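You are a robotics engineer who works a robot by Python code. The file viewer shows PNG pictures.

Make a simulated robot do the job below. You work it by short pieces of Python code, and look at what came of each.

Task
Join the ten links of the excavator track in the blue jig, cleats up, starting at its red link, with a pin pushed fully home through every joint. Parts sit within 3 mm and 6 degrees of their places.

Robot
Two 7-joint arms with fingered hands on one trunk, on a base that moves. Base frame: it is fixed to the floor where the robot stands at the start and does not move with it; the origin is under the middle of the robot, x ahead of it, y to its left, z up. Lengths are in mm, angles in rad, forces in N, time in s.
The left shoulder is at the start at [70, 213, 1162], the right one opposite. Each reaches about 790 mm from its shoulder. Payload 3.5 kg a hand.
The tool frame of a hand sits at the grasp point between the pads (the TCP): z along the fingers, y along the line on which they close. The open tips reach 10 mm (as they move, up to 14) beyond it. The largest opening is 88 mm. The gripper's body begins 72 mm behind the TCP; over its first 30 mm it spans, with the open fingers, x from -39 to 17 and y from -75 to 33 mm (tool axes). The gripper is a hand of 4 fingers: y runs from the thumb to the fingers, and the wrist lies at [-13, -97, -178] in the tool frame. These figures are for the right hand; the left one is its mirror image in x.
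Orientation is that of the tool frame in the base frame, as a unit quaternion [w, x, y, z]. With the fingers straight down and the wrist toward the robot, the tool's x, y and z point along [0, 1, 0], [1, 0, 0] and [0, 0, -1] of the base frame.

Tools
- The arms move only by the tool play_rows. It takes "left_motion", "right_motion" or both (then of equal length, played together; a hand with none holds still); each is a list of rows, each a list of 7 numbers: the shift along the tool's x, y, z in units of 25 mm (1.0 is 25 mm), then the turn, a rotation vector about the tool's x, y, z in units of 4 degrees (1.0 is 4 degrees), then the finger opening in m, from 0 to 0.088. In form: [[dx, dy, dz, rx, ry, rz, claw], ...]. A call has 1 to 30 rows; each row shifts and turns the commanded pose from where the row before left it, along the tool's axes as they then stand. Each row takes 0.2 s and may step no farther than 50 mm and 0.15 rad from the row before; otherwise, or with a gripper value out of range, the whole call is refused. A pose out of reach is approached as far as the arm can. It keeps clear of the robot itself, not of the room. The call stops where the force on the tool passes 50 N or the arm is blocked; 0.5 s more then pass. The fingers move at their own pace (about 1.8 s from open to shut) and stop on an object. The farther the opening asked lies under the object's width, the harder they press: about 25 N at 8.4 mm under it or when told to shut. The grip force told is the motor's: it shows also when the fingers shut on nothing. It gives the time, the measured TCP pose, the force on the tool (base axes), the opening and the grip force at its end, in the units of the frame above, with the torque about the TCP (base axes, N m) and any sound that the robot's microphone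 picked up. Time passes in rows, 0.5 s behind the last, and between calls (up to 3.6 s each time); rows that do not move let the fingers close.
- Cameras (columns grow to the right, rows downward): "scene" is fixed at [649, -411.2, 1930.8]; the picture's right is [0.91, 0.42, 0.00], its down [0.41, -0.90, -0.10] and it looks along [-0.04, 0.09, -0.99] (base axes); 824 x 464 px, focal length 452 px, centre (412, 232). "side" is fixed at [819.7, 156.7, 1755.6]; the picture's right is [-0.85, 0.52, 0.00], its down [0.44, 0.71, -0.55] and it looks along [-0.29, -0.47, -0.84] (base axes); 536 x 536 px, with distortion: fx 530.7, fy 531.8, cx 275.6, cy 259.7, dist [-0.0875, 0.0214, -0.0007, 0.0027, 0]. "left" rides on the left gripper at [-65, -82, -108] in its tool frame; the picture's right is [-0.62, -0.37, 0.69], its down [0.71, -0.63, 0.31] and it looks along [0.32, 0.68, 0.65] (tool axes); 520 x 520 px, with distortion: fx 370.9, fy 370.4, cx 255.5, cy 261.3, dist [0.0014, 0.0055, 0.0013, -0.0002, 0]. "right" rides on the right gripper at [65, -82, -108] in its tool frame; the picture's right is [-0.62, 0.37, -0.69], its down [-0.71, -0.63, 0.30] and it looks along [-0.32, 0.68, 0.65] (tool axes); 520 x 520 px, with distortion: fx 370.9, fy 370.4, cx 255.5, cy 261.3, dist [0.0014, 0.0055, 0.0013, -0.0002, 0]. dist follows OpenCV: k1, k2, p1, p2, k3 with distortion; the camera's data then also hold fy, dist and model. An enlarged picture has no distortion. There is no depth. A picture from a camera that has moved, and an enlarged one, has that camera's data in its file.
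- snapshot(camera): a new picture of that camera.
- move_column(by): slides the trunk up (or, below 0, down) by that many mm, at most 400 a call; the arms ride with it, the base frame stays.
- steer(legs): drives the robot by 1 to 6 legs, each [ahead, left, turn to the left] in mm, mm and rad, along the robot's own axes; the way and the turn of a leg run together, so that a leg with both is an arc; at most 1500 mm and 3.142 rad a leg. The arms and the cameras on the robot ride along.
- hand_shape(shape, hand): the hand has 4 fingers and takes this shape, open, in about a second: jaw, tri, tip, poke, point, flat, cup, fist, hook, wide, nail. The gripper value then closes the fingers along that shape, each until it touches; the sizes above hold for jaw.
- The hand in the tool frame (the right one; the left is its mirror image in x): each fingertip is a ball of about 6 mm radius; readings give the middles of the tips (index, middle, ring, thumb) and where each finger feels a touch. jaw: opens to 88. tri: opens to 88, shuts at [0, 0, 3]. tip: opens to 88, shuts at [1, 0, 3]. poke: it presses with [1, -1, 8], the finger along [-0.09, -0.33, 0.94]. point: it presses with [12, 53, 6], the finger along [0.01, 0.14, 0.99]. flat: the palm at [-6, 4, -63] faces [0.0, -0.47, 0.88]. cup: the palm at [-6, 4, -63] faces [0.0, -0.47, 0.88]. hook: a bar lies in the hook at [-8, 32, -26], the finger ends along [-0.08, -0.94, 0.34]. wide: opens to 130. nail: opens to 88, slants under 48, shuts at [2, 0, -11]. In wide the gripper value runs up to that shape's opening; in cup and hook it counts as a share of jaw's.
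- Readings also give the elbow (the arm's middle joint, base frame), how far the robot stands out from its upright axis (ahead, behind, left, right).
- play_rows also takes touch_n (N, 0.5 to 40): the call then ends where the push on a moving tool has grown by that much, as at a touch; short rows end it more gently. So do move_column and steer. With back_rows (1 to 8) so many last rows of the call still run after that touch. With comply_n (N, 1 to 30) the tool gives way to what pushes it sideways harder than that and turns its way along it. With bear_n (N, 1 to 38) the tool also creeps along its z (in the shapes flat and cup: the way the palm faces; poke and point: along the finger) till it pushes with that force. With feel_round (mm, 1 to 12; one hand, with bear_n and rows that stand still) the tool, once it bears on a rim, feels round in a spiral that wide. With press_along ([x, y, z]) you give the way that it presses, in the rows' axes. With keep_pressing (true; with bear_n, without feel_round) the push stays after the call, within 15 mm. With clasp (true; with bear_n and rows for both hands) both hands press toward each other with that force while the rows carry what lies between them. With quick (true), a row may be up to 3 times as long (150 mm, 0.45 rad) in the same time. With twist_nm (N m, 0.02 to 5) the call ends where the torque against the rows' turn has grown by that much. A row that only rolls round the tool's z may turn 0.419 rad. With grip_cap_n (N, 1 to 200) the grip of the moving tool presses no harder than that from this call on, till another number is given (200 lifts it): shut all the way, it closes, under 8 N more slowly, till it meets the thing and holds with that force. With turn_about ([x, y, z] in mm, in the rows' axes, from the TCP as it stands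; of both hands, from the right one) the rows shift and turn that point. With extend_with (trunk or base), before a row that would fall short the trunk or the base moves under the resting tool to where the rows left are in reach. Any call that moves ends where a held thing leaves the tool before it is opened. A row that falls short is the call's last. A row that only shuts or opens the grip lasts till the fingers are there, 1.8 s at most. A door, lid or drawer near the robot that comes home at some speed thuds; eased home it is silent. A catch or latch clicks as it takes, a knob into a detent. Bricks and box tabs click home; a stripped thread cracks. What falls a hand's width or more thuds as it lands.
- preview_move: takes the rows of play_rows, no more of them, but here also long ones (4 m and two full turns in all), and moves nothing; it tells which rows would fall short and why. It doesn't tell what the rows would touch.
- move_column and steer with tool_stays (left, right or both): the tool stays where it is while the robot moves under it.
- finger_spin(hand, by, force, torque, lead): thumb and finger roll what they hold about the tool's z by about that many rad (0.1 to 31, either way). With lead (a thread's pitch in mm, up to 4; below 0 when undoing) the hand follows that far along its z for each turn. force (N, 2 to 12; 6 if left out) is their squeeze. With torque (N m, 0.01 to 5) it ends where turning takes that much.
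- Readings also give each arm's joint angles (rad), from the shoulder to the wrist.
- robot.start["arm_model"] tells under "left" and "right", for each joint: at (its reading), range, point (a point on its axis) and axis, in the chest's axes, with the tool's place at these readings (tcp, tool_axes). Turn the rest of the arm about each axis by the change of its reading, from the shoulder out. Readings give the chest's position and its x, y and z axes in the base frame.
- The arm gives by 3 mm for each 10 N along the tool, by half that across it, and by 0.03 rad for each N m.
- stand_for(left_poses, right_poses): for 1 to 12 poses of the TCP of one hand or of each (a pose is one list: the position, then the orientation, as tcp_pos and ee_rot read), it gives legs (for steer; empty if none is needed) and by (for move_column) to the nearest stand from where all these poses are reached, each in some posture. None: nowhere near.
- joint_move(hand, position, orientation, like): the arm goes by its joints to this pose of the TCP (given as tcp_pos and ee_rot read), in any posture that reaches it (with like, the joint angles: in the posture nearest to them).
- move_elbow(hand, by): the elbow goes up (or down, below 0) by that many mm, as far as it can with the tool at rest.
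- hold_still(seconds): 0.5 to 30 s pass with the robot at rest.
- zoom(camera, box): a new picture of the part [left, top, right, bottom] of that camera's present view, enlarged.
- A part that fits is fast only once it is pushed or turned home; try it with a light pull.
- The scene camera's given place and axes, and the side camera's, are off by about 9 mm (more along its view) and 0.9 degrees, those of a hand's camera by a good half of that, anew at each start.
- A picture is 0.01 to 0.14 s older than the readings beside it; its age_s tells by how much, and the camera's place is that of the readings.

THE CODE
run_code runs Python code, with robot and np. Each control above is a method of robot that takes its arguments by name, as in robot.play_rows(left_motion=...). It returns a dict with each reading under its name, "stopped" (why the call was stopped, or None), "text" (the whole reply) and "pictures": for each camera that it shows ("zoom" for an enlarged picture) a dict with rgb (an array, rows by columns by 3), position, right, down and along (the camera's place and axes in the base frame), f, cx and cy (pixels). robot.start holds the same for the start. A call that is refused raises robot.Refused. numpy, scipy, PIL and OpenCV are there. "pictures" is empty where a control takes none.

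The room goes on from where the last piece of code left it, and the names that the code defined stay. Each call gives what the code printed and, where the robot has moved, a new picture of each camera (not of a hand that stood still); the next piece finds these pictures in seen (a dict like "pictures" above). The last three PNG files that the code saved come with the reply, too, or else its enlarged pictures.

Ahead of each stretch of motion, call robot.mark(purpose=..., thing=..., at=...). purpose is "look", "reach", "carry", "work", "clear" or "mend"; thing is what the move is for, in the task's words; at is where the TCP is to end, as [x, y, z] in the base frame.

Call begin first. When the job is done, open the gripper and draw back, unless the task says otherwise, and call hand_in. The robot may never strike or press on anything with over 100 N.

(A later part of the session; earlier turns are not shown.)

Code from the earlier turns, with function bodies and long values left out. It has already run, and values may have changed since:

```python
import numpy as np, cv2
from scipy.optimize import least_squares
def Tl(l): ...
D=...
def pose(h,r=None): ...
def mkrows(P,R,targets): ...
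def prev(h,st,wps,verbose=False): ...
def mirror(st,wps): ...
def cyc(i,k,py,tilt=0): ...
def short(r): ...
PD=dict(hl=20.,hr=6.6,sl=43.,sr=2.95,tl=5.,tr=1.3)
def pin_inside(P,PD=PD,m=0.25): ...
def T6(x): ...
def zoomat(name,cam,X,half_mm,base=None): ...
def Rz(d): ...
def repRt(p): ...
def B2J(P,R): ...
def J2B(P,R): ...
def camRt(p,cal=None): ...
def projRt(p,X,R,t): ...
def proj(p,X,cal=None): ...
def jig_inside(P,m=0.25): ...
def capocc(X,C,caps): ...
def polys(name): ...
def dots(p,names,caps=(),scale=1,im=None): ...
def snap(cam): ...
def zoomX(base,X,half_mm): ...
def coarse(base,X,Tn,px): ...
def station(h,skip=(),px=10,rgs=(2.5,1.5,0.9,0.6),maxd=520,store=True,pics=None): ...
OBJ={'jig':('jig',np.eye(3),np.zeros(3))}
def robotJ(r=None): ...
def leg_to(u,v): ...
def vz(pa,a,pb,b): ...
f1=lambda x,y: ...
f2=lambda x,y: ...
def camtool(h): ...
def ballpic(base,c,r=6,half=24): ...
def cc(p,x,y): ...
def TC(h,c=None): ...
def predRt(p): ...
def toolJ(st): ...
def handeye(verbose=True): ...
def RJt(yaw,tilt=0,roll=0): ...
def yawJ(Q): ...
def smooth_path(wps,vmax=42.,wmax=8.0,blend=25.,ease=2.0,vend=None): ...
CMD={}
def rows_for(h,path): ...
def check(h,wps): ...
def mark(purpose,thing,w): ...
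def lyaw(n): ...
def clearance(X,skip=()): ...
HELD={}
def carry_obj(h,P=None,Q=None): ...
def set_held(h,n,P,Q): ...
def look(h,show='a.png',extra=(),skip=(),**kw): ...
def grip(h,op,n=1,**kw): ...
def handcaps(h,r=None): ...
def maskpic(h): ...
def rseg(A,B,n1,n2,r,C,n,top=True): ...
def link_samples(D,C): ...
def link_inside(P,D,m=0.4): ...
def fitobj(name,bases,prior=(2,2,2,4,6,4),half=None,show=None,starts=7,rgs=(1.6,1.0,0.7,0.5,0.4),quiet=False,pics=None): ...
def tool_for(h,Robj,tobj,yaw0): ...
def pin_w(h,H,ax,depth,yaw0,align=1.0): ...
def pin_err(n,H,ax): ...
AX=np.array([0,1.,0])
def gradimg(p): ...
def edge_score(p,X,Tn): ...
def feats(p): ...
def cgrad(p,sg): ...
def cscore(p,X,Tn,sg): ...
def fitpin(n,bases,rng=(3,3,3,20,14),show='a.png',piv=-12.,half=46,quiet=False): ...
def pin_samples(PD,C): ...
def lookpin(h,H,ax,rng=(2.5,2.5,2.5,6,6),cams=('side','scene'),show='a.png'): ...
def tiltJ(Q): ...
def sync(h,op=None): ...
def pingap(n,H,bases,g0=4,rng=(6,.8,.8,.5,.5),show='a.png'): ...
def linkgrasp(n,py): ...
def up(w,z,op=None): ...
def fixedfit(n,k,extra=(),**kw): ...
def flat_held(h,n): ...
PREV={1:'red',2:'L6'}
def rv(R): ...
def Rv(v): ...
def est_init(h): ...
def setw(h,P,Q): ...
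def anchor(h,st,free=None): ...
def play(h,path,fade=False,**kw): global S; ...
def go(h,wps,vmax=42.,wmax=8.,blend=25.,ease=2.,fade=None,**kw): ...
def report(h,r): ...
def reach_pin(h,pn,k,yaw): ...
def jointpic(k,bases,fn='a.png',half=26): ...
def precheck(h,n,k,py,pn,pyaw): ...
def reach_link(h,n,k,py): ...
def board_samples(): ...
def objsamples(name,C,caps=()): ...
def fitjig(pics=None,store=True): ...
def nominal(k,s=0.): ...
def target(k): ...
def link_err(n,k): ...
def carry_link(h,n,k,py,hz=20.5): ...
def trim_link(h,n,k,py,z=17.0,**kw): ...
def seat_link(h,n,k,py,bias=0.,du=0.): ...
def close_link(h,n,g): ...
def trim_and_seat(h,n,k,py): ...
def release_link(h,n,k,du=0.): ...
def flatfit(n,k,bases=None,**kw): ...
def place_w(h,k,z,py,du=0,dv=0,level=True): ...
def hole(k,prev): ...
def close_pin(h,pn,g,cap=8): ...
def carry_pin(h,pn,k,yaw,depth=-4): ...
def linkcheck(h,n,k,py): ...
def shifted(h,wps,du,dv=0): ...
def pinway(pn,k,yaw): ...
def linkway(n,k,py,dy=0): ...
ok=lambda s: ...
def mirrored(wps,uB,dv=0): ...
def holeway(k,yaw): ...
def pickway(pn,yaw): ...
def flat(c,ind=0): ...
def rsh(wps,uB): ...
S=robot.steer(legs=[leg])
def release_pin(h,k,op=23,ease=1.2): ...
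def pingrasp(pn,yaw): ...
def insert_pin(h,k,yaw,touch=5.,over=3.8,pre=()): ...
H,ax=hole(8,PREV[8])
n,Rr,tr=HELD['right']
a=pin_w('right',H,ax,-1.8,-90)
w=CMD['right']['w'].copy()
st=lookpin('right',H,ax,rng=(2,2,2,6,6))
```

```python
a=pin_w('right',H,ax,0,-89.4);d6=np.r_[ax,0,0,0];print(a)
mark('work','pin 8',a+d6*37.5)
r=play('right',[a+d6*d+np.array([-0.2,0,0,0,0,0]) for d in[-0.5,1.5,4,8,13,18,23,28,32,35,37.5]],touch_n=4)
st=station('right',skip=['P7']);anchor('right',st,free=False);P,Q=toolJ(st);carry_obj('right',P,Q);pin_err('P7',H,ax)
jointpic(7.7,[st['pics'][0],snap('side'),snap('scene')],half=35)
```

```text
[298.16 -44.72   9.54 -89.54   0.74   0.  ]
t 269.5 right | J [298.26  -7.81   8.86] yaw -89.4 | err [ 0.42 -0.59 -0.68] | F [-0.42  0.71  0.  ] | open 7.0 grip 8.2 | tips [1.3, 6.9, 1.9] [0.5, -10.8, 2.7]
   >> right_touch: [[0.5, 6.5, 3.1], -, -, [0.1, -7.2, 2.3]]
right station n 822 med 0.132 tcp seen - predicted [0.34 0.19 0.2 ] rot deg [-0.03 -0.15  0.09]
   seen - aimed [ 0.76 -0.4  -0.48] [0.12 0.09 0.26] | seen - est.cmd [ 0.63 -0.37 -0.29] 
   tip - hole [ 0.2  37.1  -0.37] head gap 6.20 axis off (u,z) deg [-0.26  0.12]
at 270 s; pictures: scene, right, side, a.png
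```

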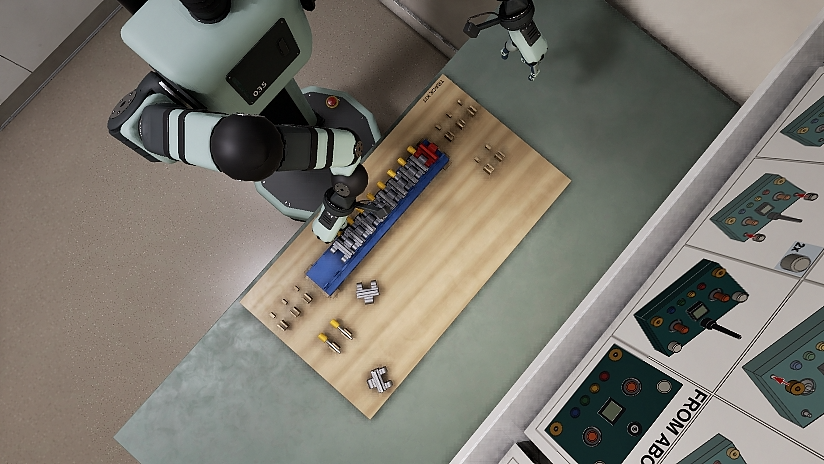

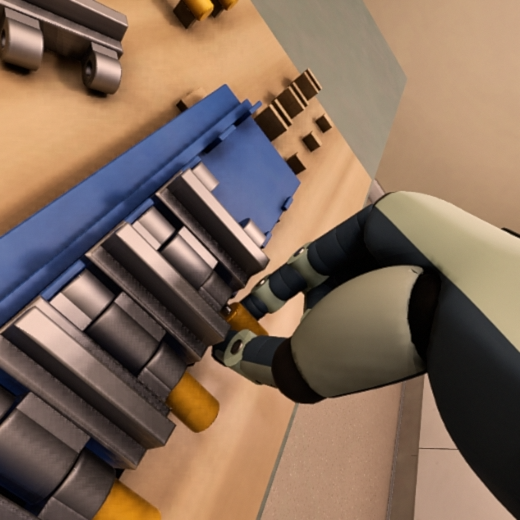

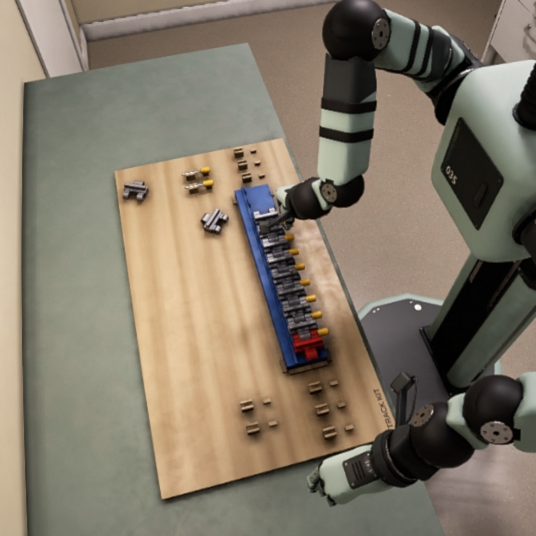

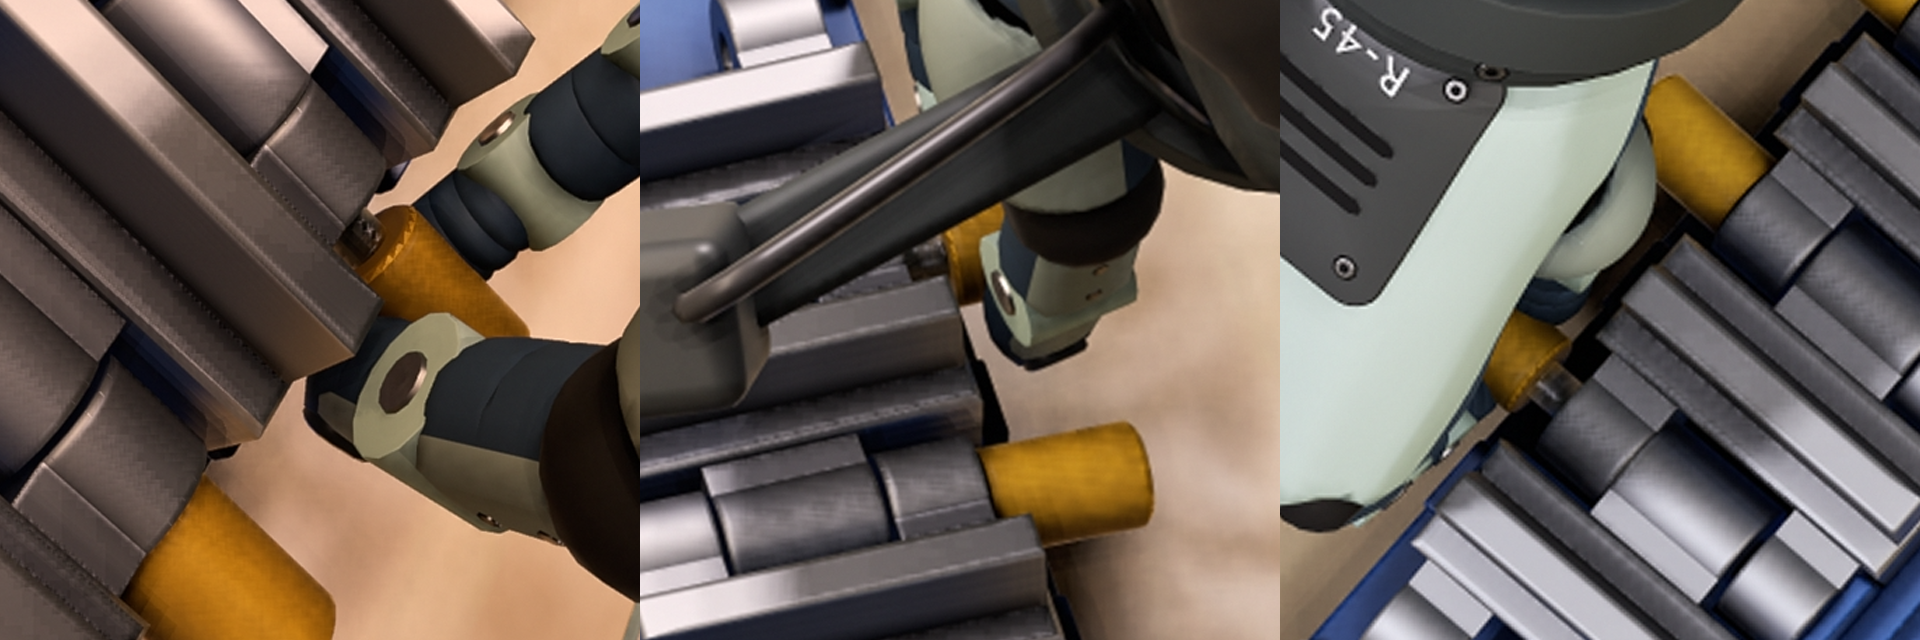

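```python
def pairpress(h,k1,k2,gap=0.,touch=5):
    H1,_=hole(k1,PREV[k1]);H2,_=hole(k2,PREV[k2]);w=CMD[h]['w'].copy();yaw=-90 if h=='right' else 90
    um=(H1[0]+H2[0])/2+(0.8 if h=='right' else -0.6);vr=(H1[1]+H2[1])/2-PD['hl']-6.0
    tgt=np.array([um,vr,11.3,yaw,0,23]);mark('work','pin %d'%k2,tgt)
    a=np.array([w[0],vr-gap-4.5,11.3,yaw,0,23]);b=tgt.copy();b[1]=a[1]
    play(h,[(w+a)/2,a,(a+b)/2+[0,-0.5,0,0,0,0],b+[0,0.5,0,0,0,0]])
    st=station(h,skip=['P%d'%(k2-1)]);anchor(h,st)
    vs=np.r_[np.arange(vr-gap-2.2,vr-1,2.0),vr+np.array([-0.3,0.7,1.6,2.4,3.1,3.7])]
    r=play(h,[[um,v,11.3,yaw,0,23] for v in vs],touch_n=touch)
    for k in(k1,k2):OBJ['P%d'%(k-1)]=('pin',Rz(90),hole(k,PREV[k])[0]-AX*0.2)
    st=station(h);anchor(h,st,free=False);jointpic((k1+k2)/2,[st['pics'][0],snap('side'),snap('scene')],half=40);return st
HELD.pop('right');w=CMD['right']['w'].copy();w[5]=23;mark('work','pin 8',[279.7,-18,11.3])
r=play('right',[w,w],grip_cap_n=200)
assert S['right_touch'][0] is None and S['right_touch'][3] is None
st=pairpress('right',7,8,gap=6.2)
```

```text
t 270.4 right | J [298.11  -7.64   8.76] yaw -89.4 | err [-0.5  -0.02 -0.3 ] | F [ 0.27  0.5  -0.5 ] | open 9.7 grip 0.0 | tips [1.3, 9.1, 4.0] [-0.3, -12.5, 1.4]
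Traceback (most recent call last):
  File "code140", line 14, in <module>
    assert S['right_touch'][0] is None and S['right_touch'][3] is None
           ~^^^^^^^^^^^^^^^
KeyError: 'right_touch'
at 271 s; pictures: scene, right, side
```

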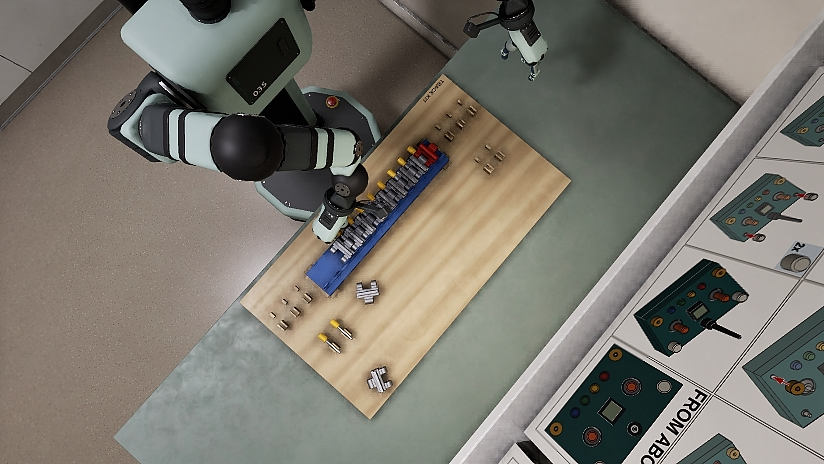

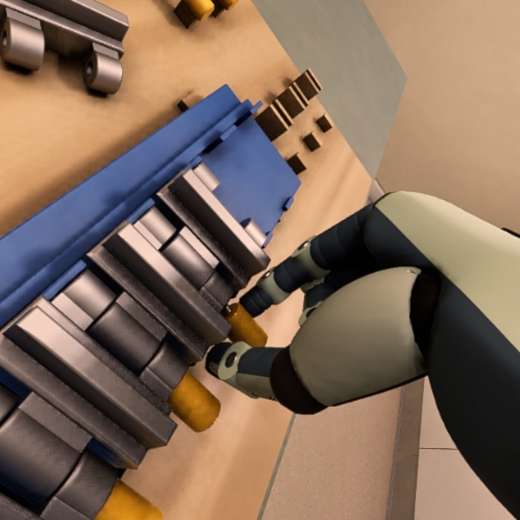

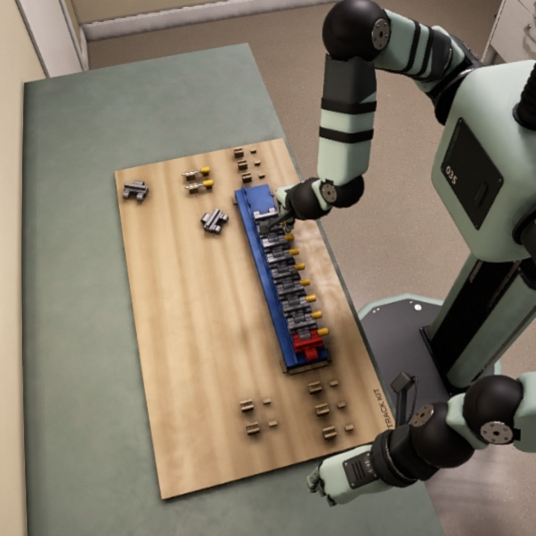

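```python
st=pairpress('right',7,8,gap=6.2)
```

```text
t 271.9 right | J [278.29 -28.24  11.68] yaw -90.3 | err [-1.27  0.01  0.38] | F [-0.71 -0.42 -0.3 ] | open 21.6 grip 0.0 | tips [0.2, 17.0, 4.0] [-0.6, -17.3, 3.2]
right station n 729 med 0.128 tcp seen - predicted [ 0.1   0.99 -0.49] rot deg [-0.21 -0.03 -0.09]
   seen - aimed [-1.16  1.   -0.11] [ 0.02  0.01 -0.38] | seen - est.cmd [-0.53  0.63 -0.41] free
t 274.7 right | J [279.94 -17.63  10.27] yaw -89.8 | err [ 0.39 -3.28 -1.03] | F [-0.31 -4.17  0.5 ] | open 26.1 grip 0.0 | tips [0.2, 18.9, 3.9] [0.3, -17.9, 1.3]
   >> right_touch: [[5.1, 19.1, -0.6], -, -, [4.5, -18.2, -0.6]]
   >> stopped in row 10 (right hand): the force on the tool changed by as much as was asked; the commanded pose now lies on the row's line, as far along as the tool got
right station n 802 med 0.123 tcp seen - predicted [0.34 0.19 0.37] rot deg [-0.06 -0.1  -0.01]
   seen - aimed [0.34 0.19 0.37] [-0.06 -0.11 -0.01] | seen - est.cmd [0.34 0.19 0.37]
at 275 s; pictures: scene, right, side, a.png
```

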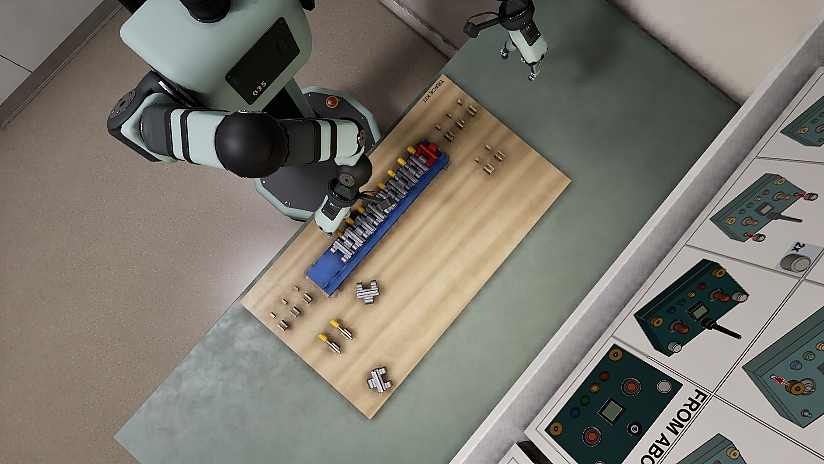

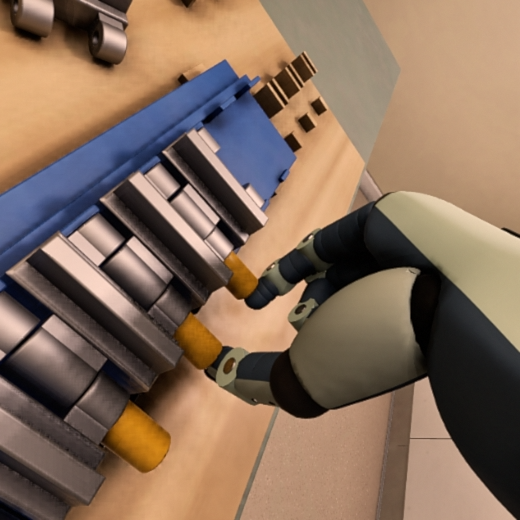

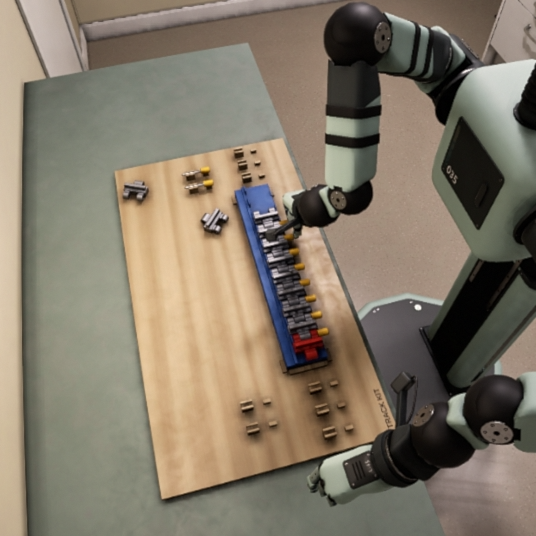

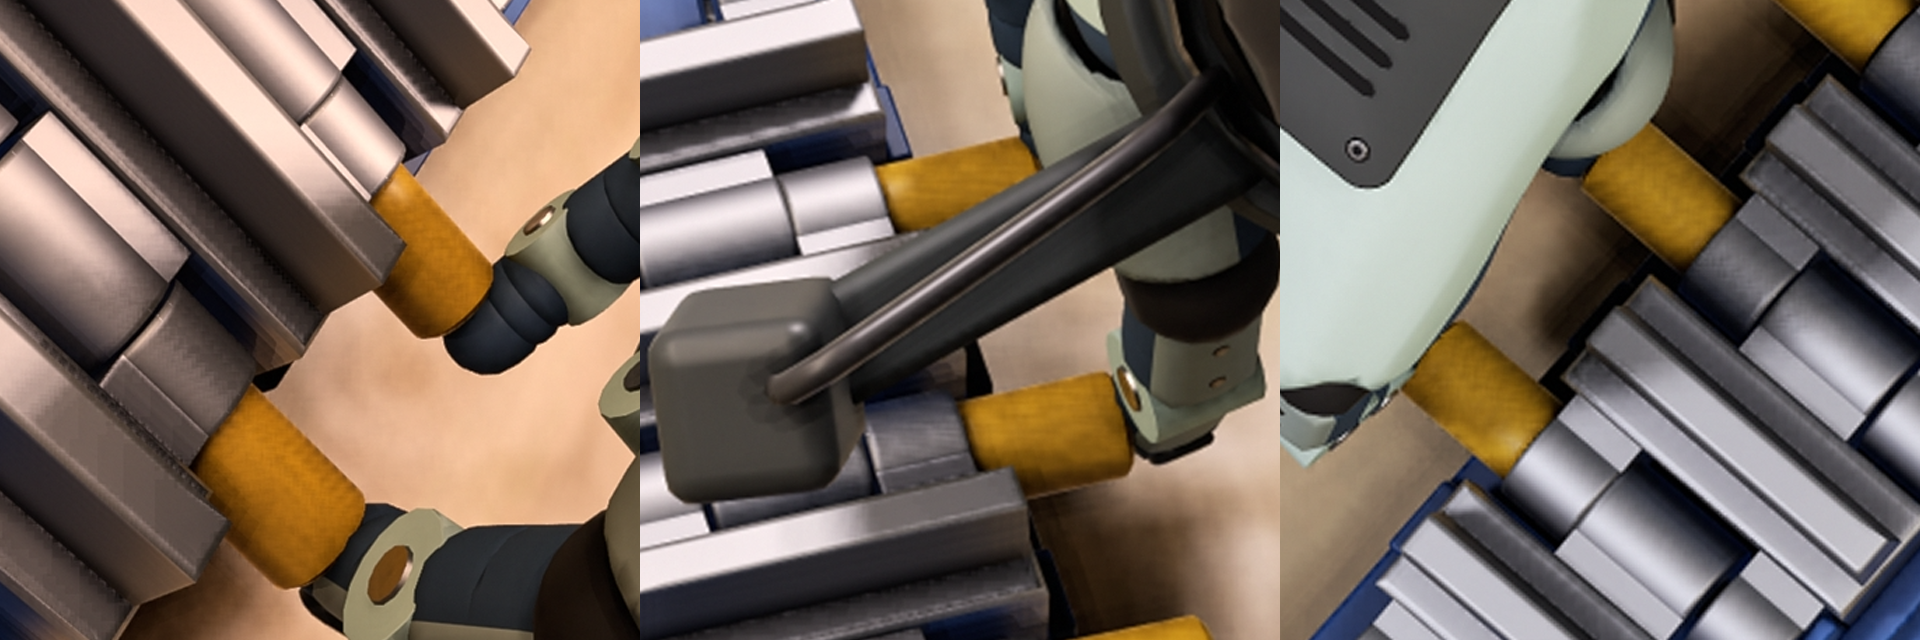

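```python
s=precheck('right','L7',9,0,'P8',-90);print(s);assert ok(s)=='.'
g,st=reach_link('right','L7',9,0)
print(g,CMD['right']['w'])
jointpic(7.5,[snap('side'),snap('scene')],'b.png',half=55)
```

```text
every row is in reach
t 278.0 right | J [358.22 137.12  -5.14] yaw -129.7 | err [1.02 2.29 1.79] | F [-0.62  0.33  0.1 ] | open 67.5 grip 0.1 | tips [0.1, 37.2, 4.2] [-0.2, -38.0, 2.7]
right station n 497 med 0.120 tcp seen - predicted [-0.4  -0.56 -0.64] rot deg [-0.4   0.06 -0.04]
   seen - aimed [0.63 1.73 1.15] [-0.41 -0.04 -0.11] | seen - est.cmd [0.63 1.73 1.15] free
   link in tool [-1.65  0.54 16.76]
[ 357.19  134.84   -6.93 -129.66    0.     64.  ] [ 357.82  136.56   -5.78 -129.77   -0.29   64.  ]
at 278 s; pictures: scene, right, side, b.png
```

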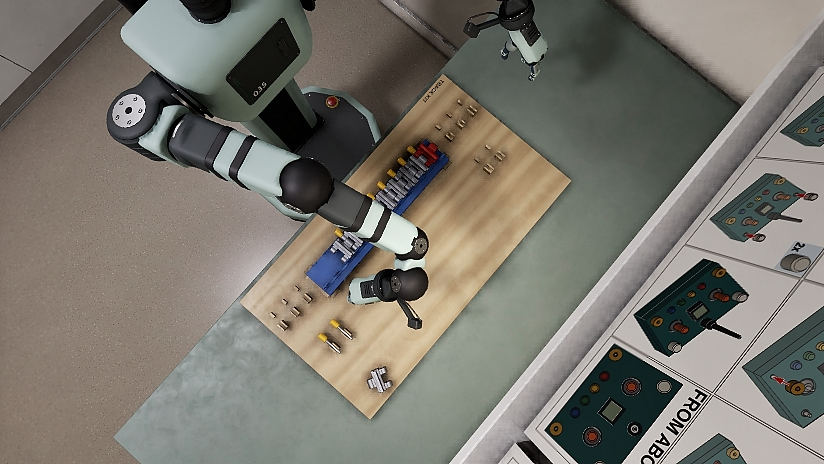

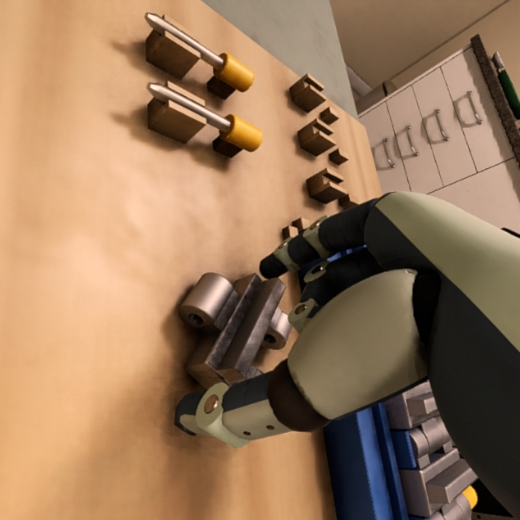

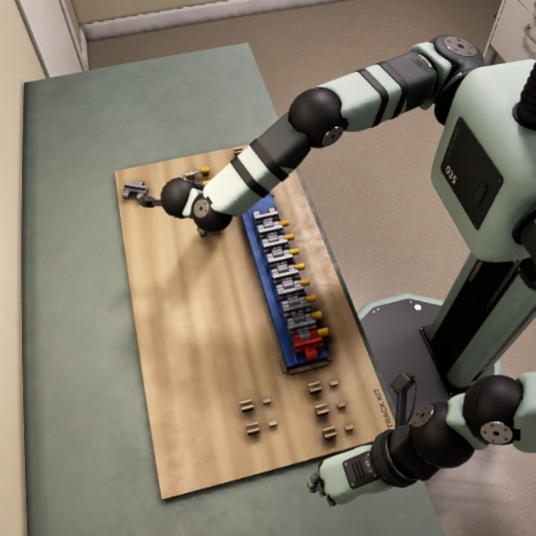

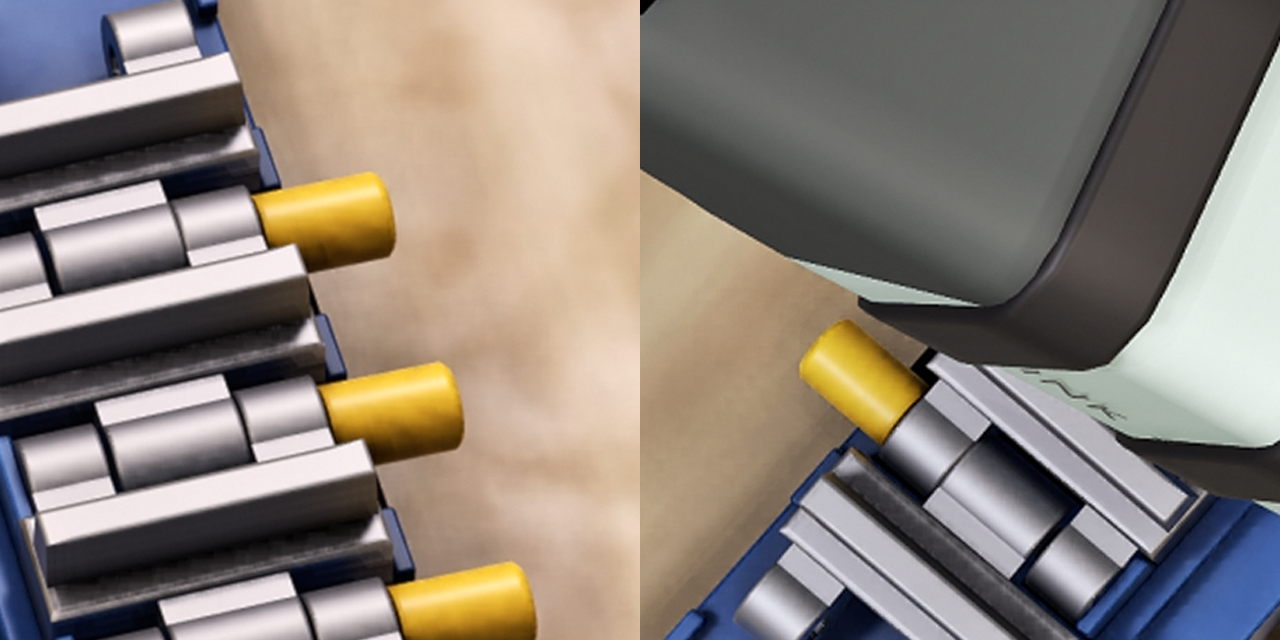

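```python
fitjig();flatfit('L3',6,[snap('side')]);flatfit('L5',7,[snap('side')]);flatfit('L8',8,show='a.png')
for n,k in(('L5',7),('L8',8)):
    o=OBJ[n];fitobj(n,[snap('side')]+([snap('scene')] if k==8 else []),prior=(1,1,1.5,3,3,2),starts=4);link_err(n,k);OBJ[n]=o
```

```text
jig: left end [-0.13  0.59] right end [-0.13  0.04] yaw -0.07 1001
L3 at [242.79  30.14  -0.19] yaw,pitch,roll [ 0.18  0.05 -0.08] n [152] scores [0.65 0.65 0.65 0.64] sd [0.09 0.04 0.12 0.23 0.14 0.12]
   link 6 off its place by [ 0.49  0.88 -0.19] | knuckle - fork [ 1.13 -0.32 -0.39] | aim [-0.17  0.61]
L5 at [278.86  30.    -0.19] yaw,pitch,roll [ 0.37  0.09 -0.05] n [147] scores [0.59 0.59 0.59 0.59] sd [0.09 0.05 0.12 0.19 0.16 0.14]
   link 7 off its place by [ 0.26  0.78 -0.19] | knuckle - fork [-0.23 -0.32  0.04] | aim [0.12 0.52]
L8 at [315.25  29.97   0.19] yaw,pitch,roll [0.82 0.25 0.  ] n [151, 158] scores [ 0.55  0.55 -0.67 -0.7 ] sd [0.04 0.03 0.09 0.13 0.16 0.08]
   link 8 off its place by [0.38 0.8  0.19] | knuckle - fork [ 0.12 -0.41  0.5 ] | aim [0.06 0.5 ]
L5 at [278.14  30.1    0.78] yaw,pitch,roll [ 0.28  0.17 -0.23] n [148] scores [0.61 0.6  0.6  0.6 ] sd [1.34 0.33 1.82 0.27 0.17 0.17]
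   link 7 off its place by [-0.44  0.91  0.78] | knuckle - fork [-0.93 -0.16  1.04] | aim [0.12 0.52]
L8 at [315.24  29.92   0.06] yaw,pitch,roll [ 0.81  0.28 -0.04] n [152, 158] scores [0.61 0.61 0.5  0.49] sd [0.04 0.04 0.08 0.19 0.14 0.08]
   link 8 off its place by [0.37 0.75 0.06] | knuckle - fork [ 0.11 -0.45  0.37] | aim [0.06 0.5 ]
at 278 s; pictures: a.png
```

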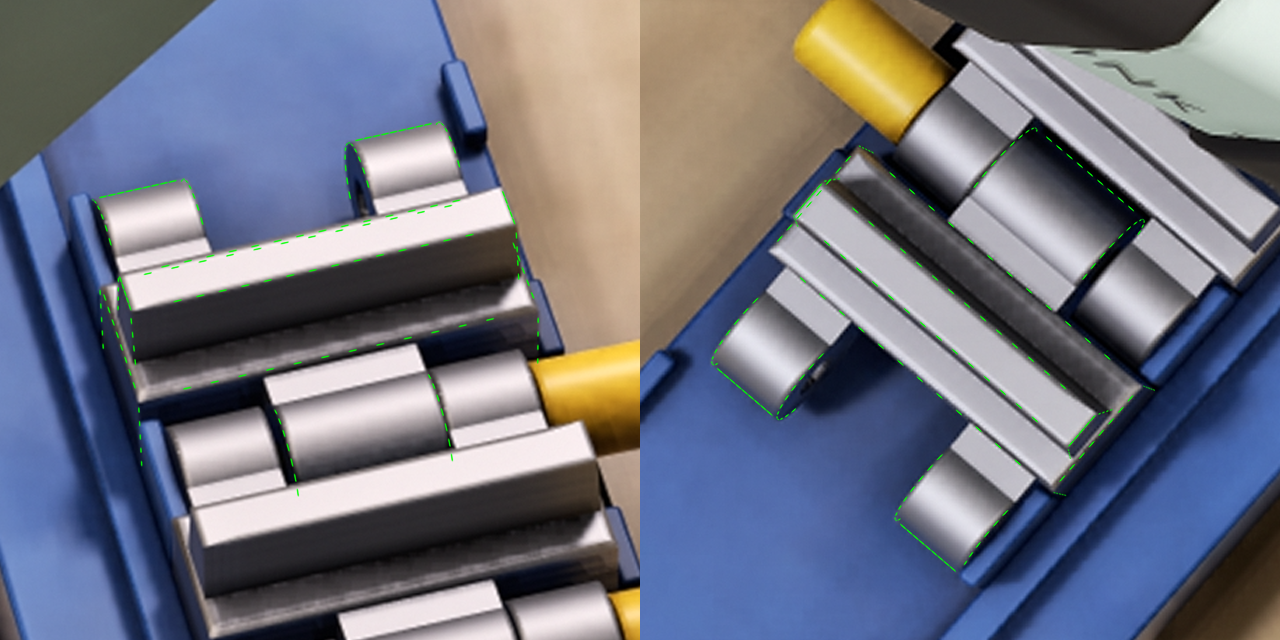

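```python
def place_w(h,k,z,py,du=0,dv=0,level=True):
    n,Rr,tr=HELD[h];ya=np.radians(YA)
    def f(x): R=RJt(x[0],x[1])@Rr;return [R[0,1]+ya,R[2,0] if level else x[1]]
    y,tl=least_squares(f,[py,0]).x;Q=RJt(y,tl)
    c=np.array([0,0,D['kz']]);P=nominal(k)+target(k)+[du,dv,z]+c-Q@(tr+Rr@c)
    return np.array([*P,y,tl,CMD[h]['w'][5]])
YA=-0.3
fitjig([zoomX(snap('side'),np.array([u,37,0.]),62) for u in(45,155,265)]+[zoomX(snap('scene'),np.array([u,37,0.]),62) for u in(45,130,375)])
close_link('right','L7',g)
assert 40<S['right_gripper_width']<48
st=carry_link('right','L7',9,0)
```

```text
jig: left end [-0.22  0.58] right end [-0.22  0.02] yaw -0.08 833
t 279.8 right | J [356.07 133.74  -6.55] yaw -129.9 | err [-1.12 -1.09  0.38] | F [ 0.22 -0.04 -0.  ] | open 43.7 grip 5.5 | tips [0.4, 26.5, 4.6] [0.4, -31.2, 2.9]
   >> right_touch: [[0.5, 22.5, 4.1], -, -, [0.5, -26.7, 3.1]]
t 284.9 right | J [350.11  29.57  36.2 ] yaw -0.5 | err [-1.12 -0.14  0.1 ] | F [ 0.16  0.15 -1.  ] | open 43.7 grip 7.7 | tips [-1.4, 26.1, 3.6] [0.4, -31.2, 2.9]
   >> right_touch: [[-1.0, 22.6, 2.7], -, -, [-0.2, -27.2, 3.3]]
right station n 661 med 0.141 tcp seen - predicted [ 0.72  0.67 -0.57] rot deg [ 0.05 -0.11 -0.04]
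   seen - aimed [-0.39  0.54 -0.47] [ 0.01  0.22 -0.26] | seen - est.cmd [-0.39  0.54 -0.47] free
L7 at [350.93  28.08  20.07] yaw,pitch,roll [-0.63 -0.12  0.13] n [155, 117, 26] scores [0.62 0.62 0.62 0.62] sd [0.04 0.03 0.06 0.2  0.14 0.08]
   in tool [-0.18 -2.17 15.56]
   link 9 off its place by [-0.2  -1.04 20.07] | knuckle - fork [-0.67 -1.97 19.91] | aim [0.11 0.6 ]
at 285 s; pictures: scene, right, side, a.png
```

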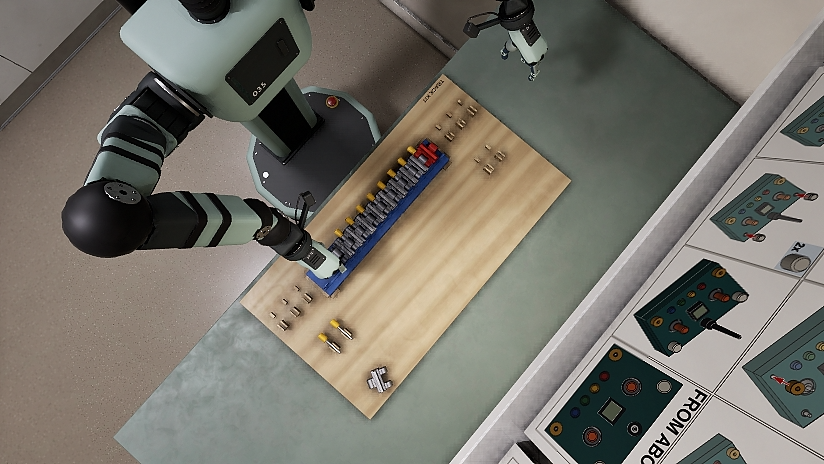

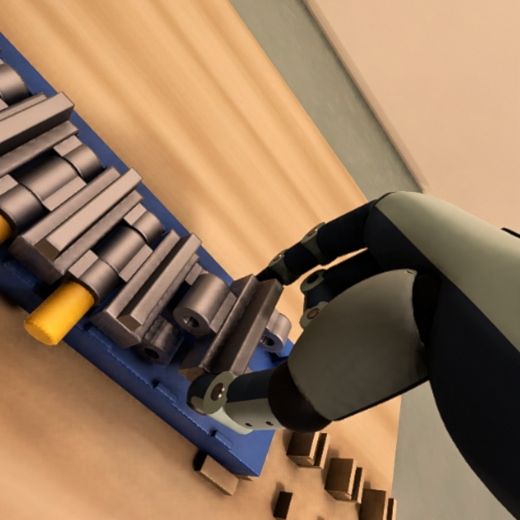

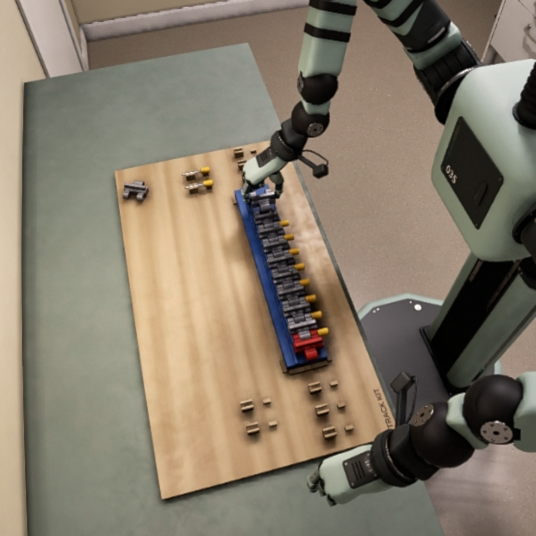

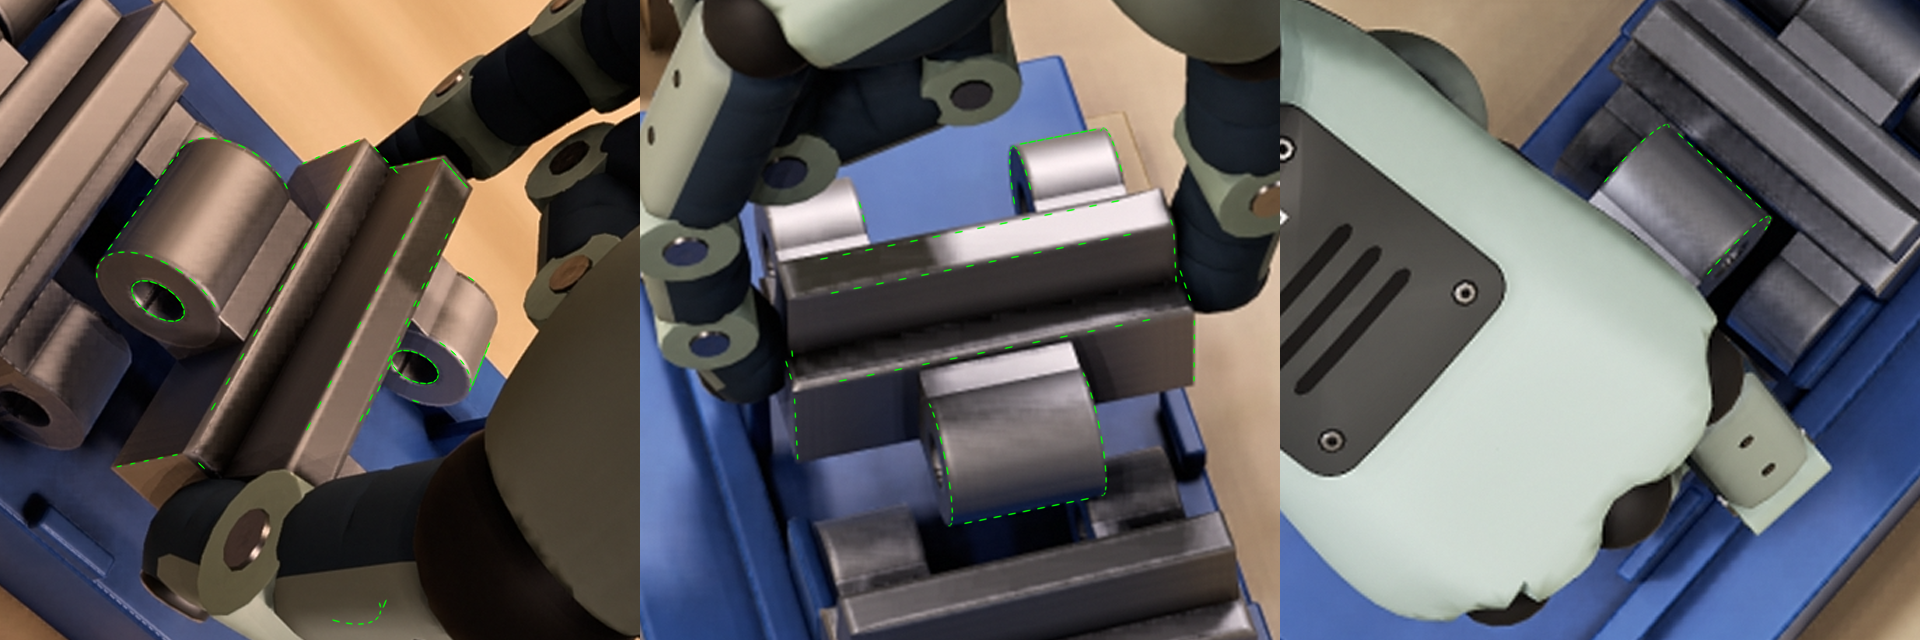

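```python
def enter_link(h,n,k,py,z=14.6):
    a=place_w(h,k,z,py);w=CMD[h]['w'].copy();z0=OBJ[n][2][2];m1=a.copy();m1[2]+=max(z0-z-1.2,3.2);m2=a.copy();m2[2]+=2.6
    r=play(h,[m1,m2,a],touch_n=4);st=look(h,extra=('side','scene'),half=45,prior=(1,1,1,1.5,4,1.5),show='b.png');e=link_err(n,k)
    _,R,t=OBJ[n];print('   back eye over the post by',(t+R@[D['p'],D['f1'],0.5])[1]-nominal(k,18)[1]-23.0);return e
e=enter_link('right','L7',9,0)
```

```text
t 285.8 right | J [352.11  31.33  31.15] yaw 0.1 | err [ 0.96 -0.56  0.99] | F [ 0.21 -0.35 -0.3 ] | open 43.7 grip 6.9 | tips [-1.4, 26.1, 3.6] [0.4, -31.2, 2.9]
   >> right_touch: [[-1.1, 23.6, 2.7], -, -, [-0.5, -27.5, 2.7]]
right station n 661 med 0.150 tcp seen - predicted [-0.94  0.43 -0.24] rot deg [-0.08 -0.07 -0.18]
   seen - aimed [ 0.02 -0.13  0.75] [-0.19 -0.17  0.11] | seen - est.cmd [-0.17  0.13  0.52] free
L7 at [351.39  29.73  15.14] yaw,pitch,roll [-0.21 -0.18  0.26] n [161, 124, 27] scores [0.62 0.62 0.62 0.62] sd [0.04 0.03 0.06 0.18 0.12 0.08]
   in tool [-0.26 -1.99 15.78]
   link 9 off its place by [ 0.24  0.58 15.14] | knuckle - fork [-0.23 -0.48 14.97] | aim [0.11 0.6 ]
   back eye over the post by -0.2873988578048241
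at 286 s; pictures: scene, right, side, b.png
```

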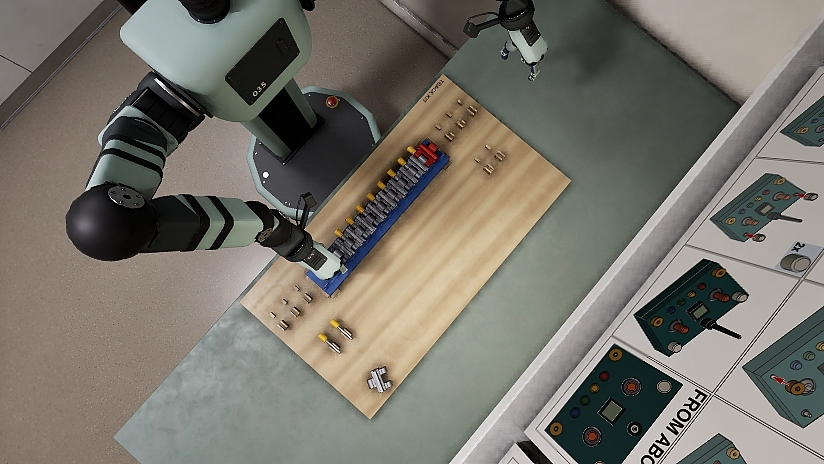

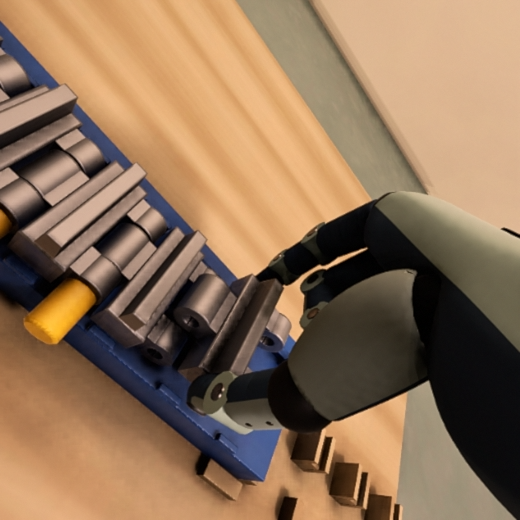

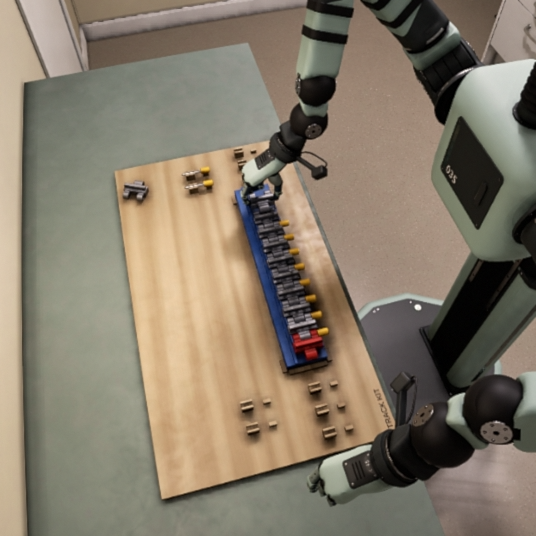

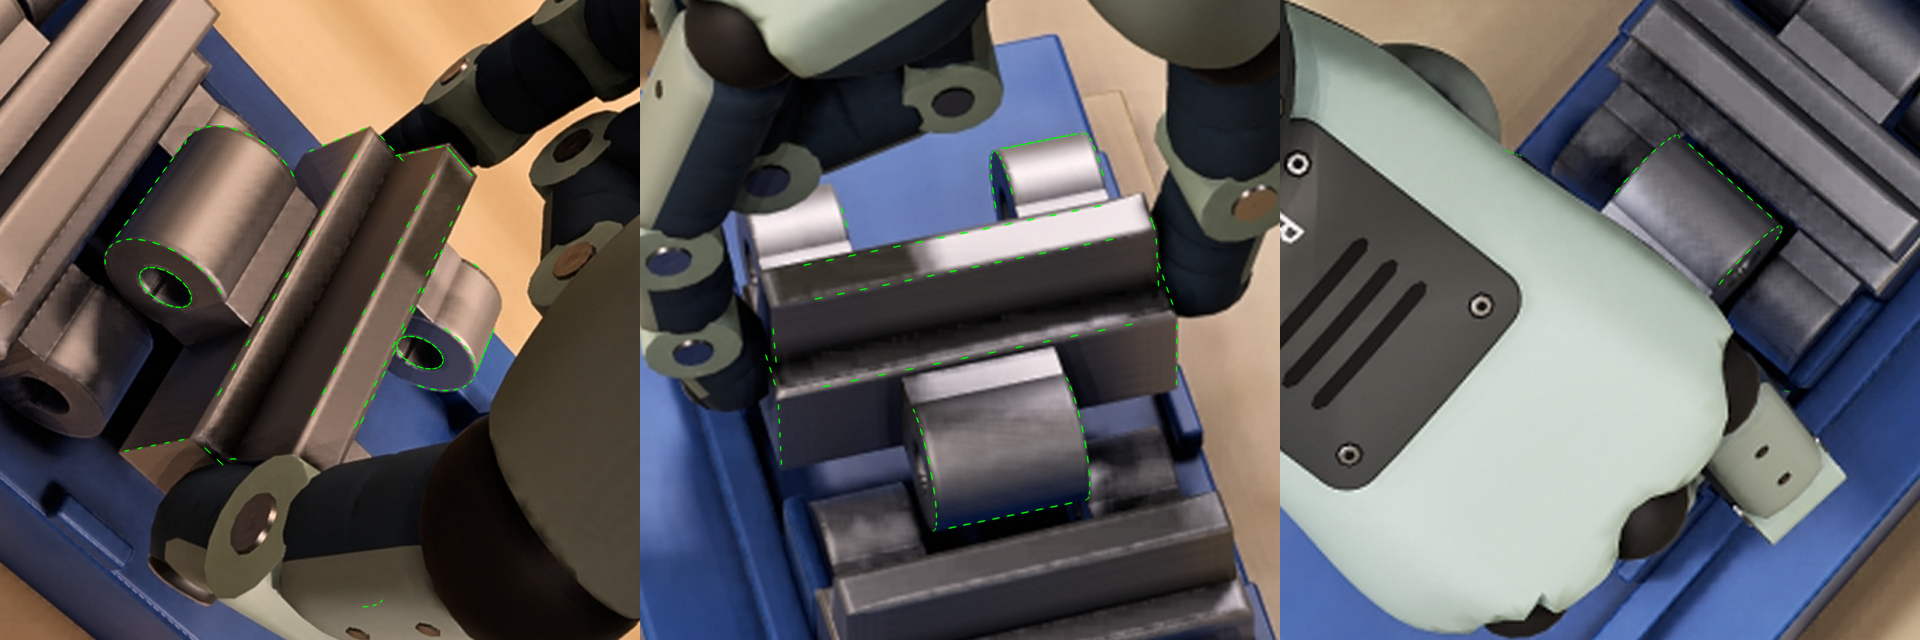

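```python
e=seat_link('right','L7',9,0,bias=-0.6,du=-0.1)
```

```text
t 287.7 right | J [351.62  31.19  15.52] yaw -0.1 | err [0.66 0.02 0.94] | F [ 0.09 -0.29  0.2 ] | open 44.3 grip 8.7 | tips [0.5, 26.2, 3.1] [-0.2, -30.7, 2.9]
   >> right_touch: [[0.9, 23.5, 2.8], -, -, [-0.8, -26.9, 3.6]]
right station n 672 med 0.156 tcp seen - predicted [-0.41  1.12 -0.19] rot deg [-0.28 -0.08  0.11]
   seen - aimed [0.25 1.15 0.76] [0.07 0.04 0.22] | seen - est.cmd [0.13 1.24 1.1 ] free
L7 at [351.    29.57   0.11] yaw,pitch,roll [1.34 0.19 0.06] n [120, 100, 26] scores [0.55 0.55 0.54 0.54] sd [0.06 0.04 0.07 0.21 0.14 0.1 ]
   in tool [ 0.11 -2.77 15.22]
   link 9 off its place by [-0.09  0.45  0.11] | knuckle - fork [-0.56 -1.1   0.06] | aim [0.11 0.6 ]
at 288 s; pictures: scene, right, side, a.png
```

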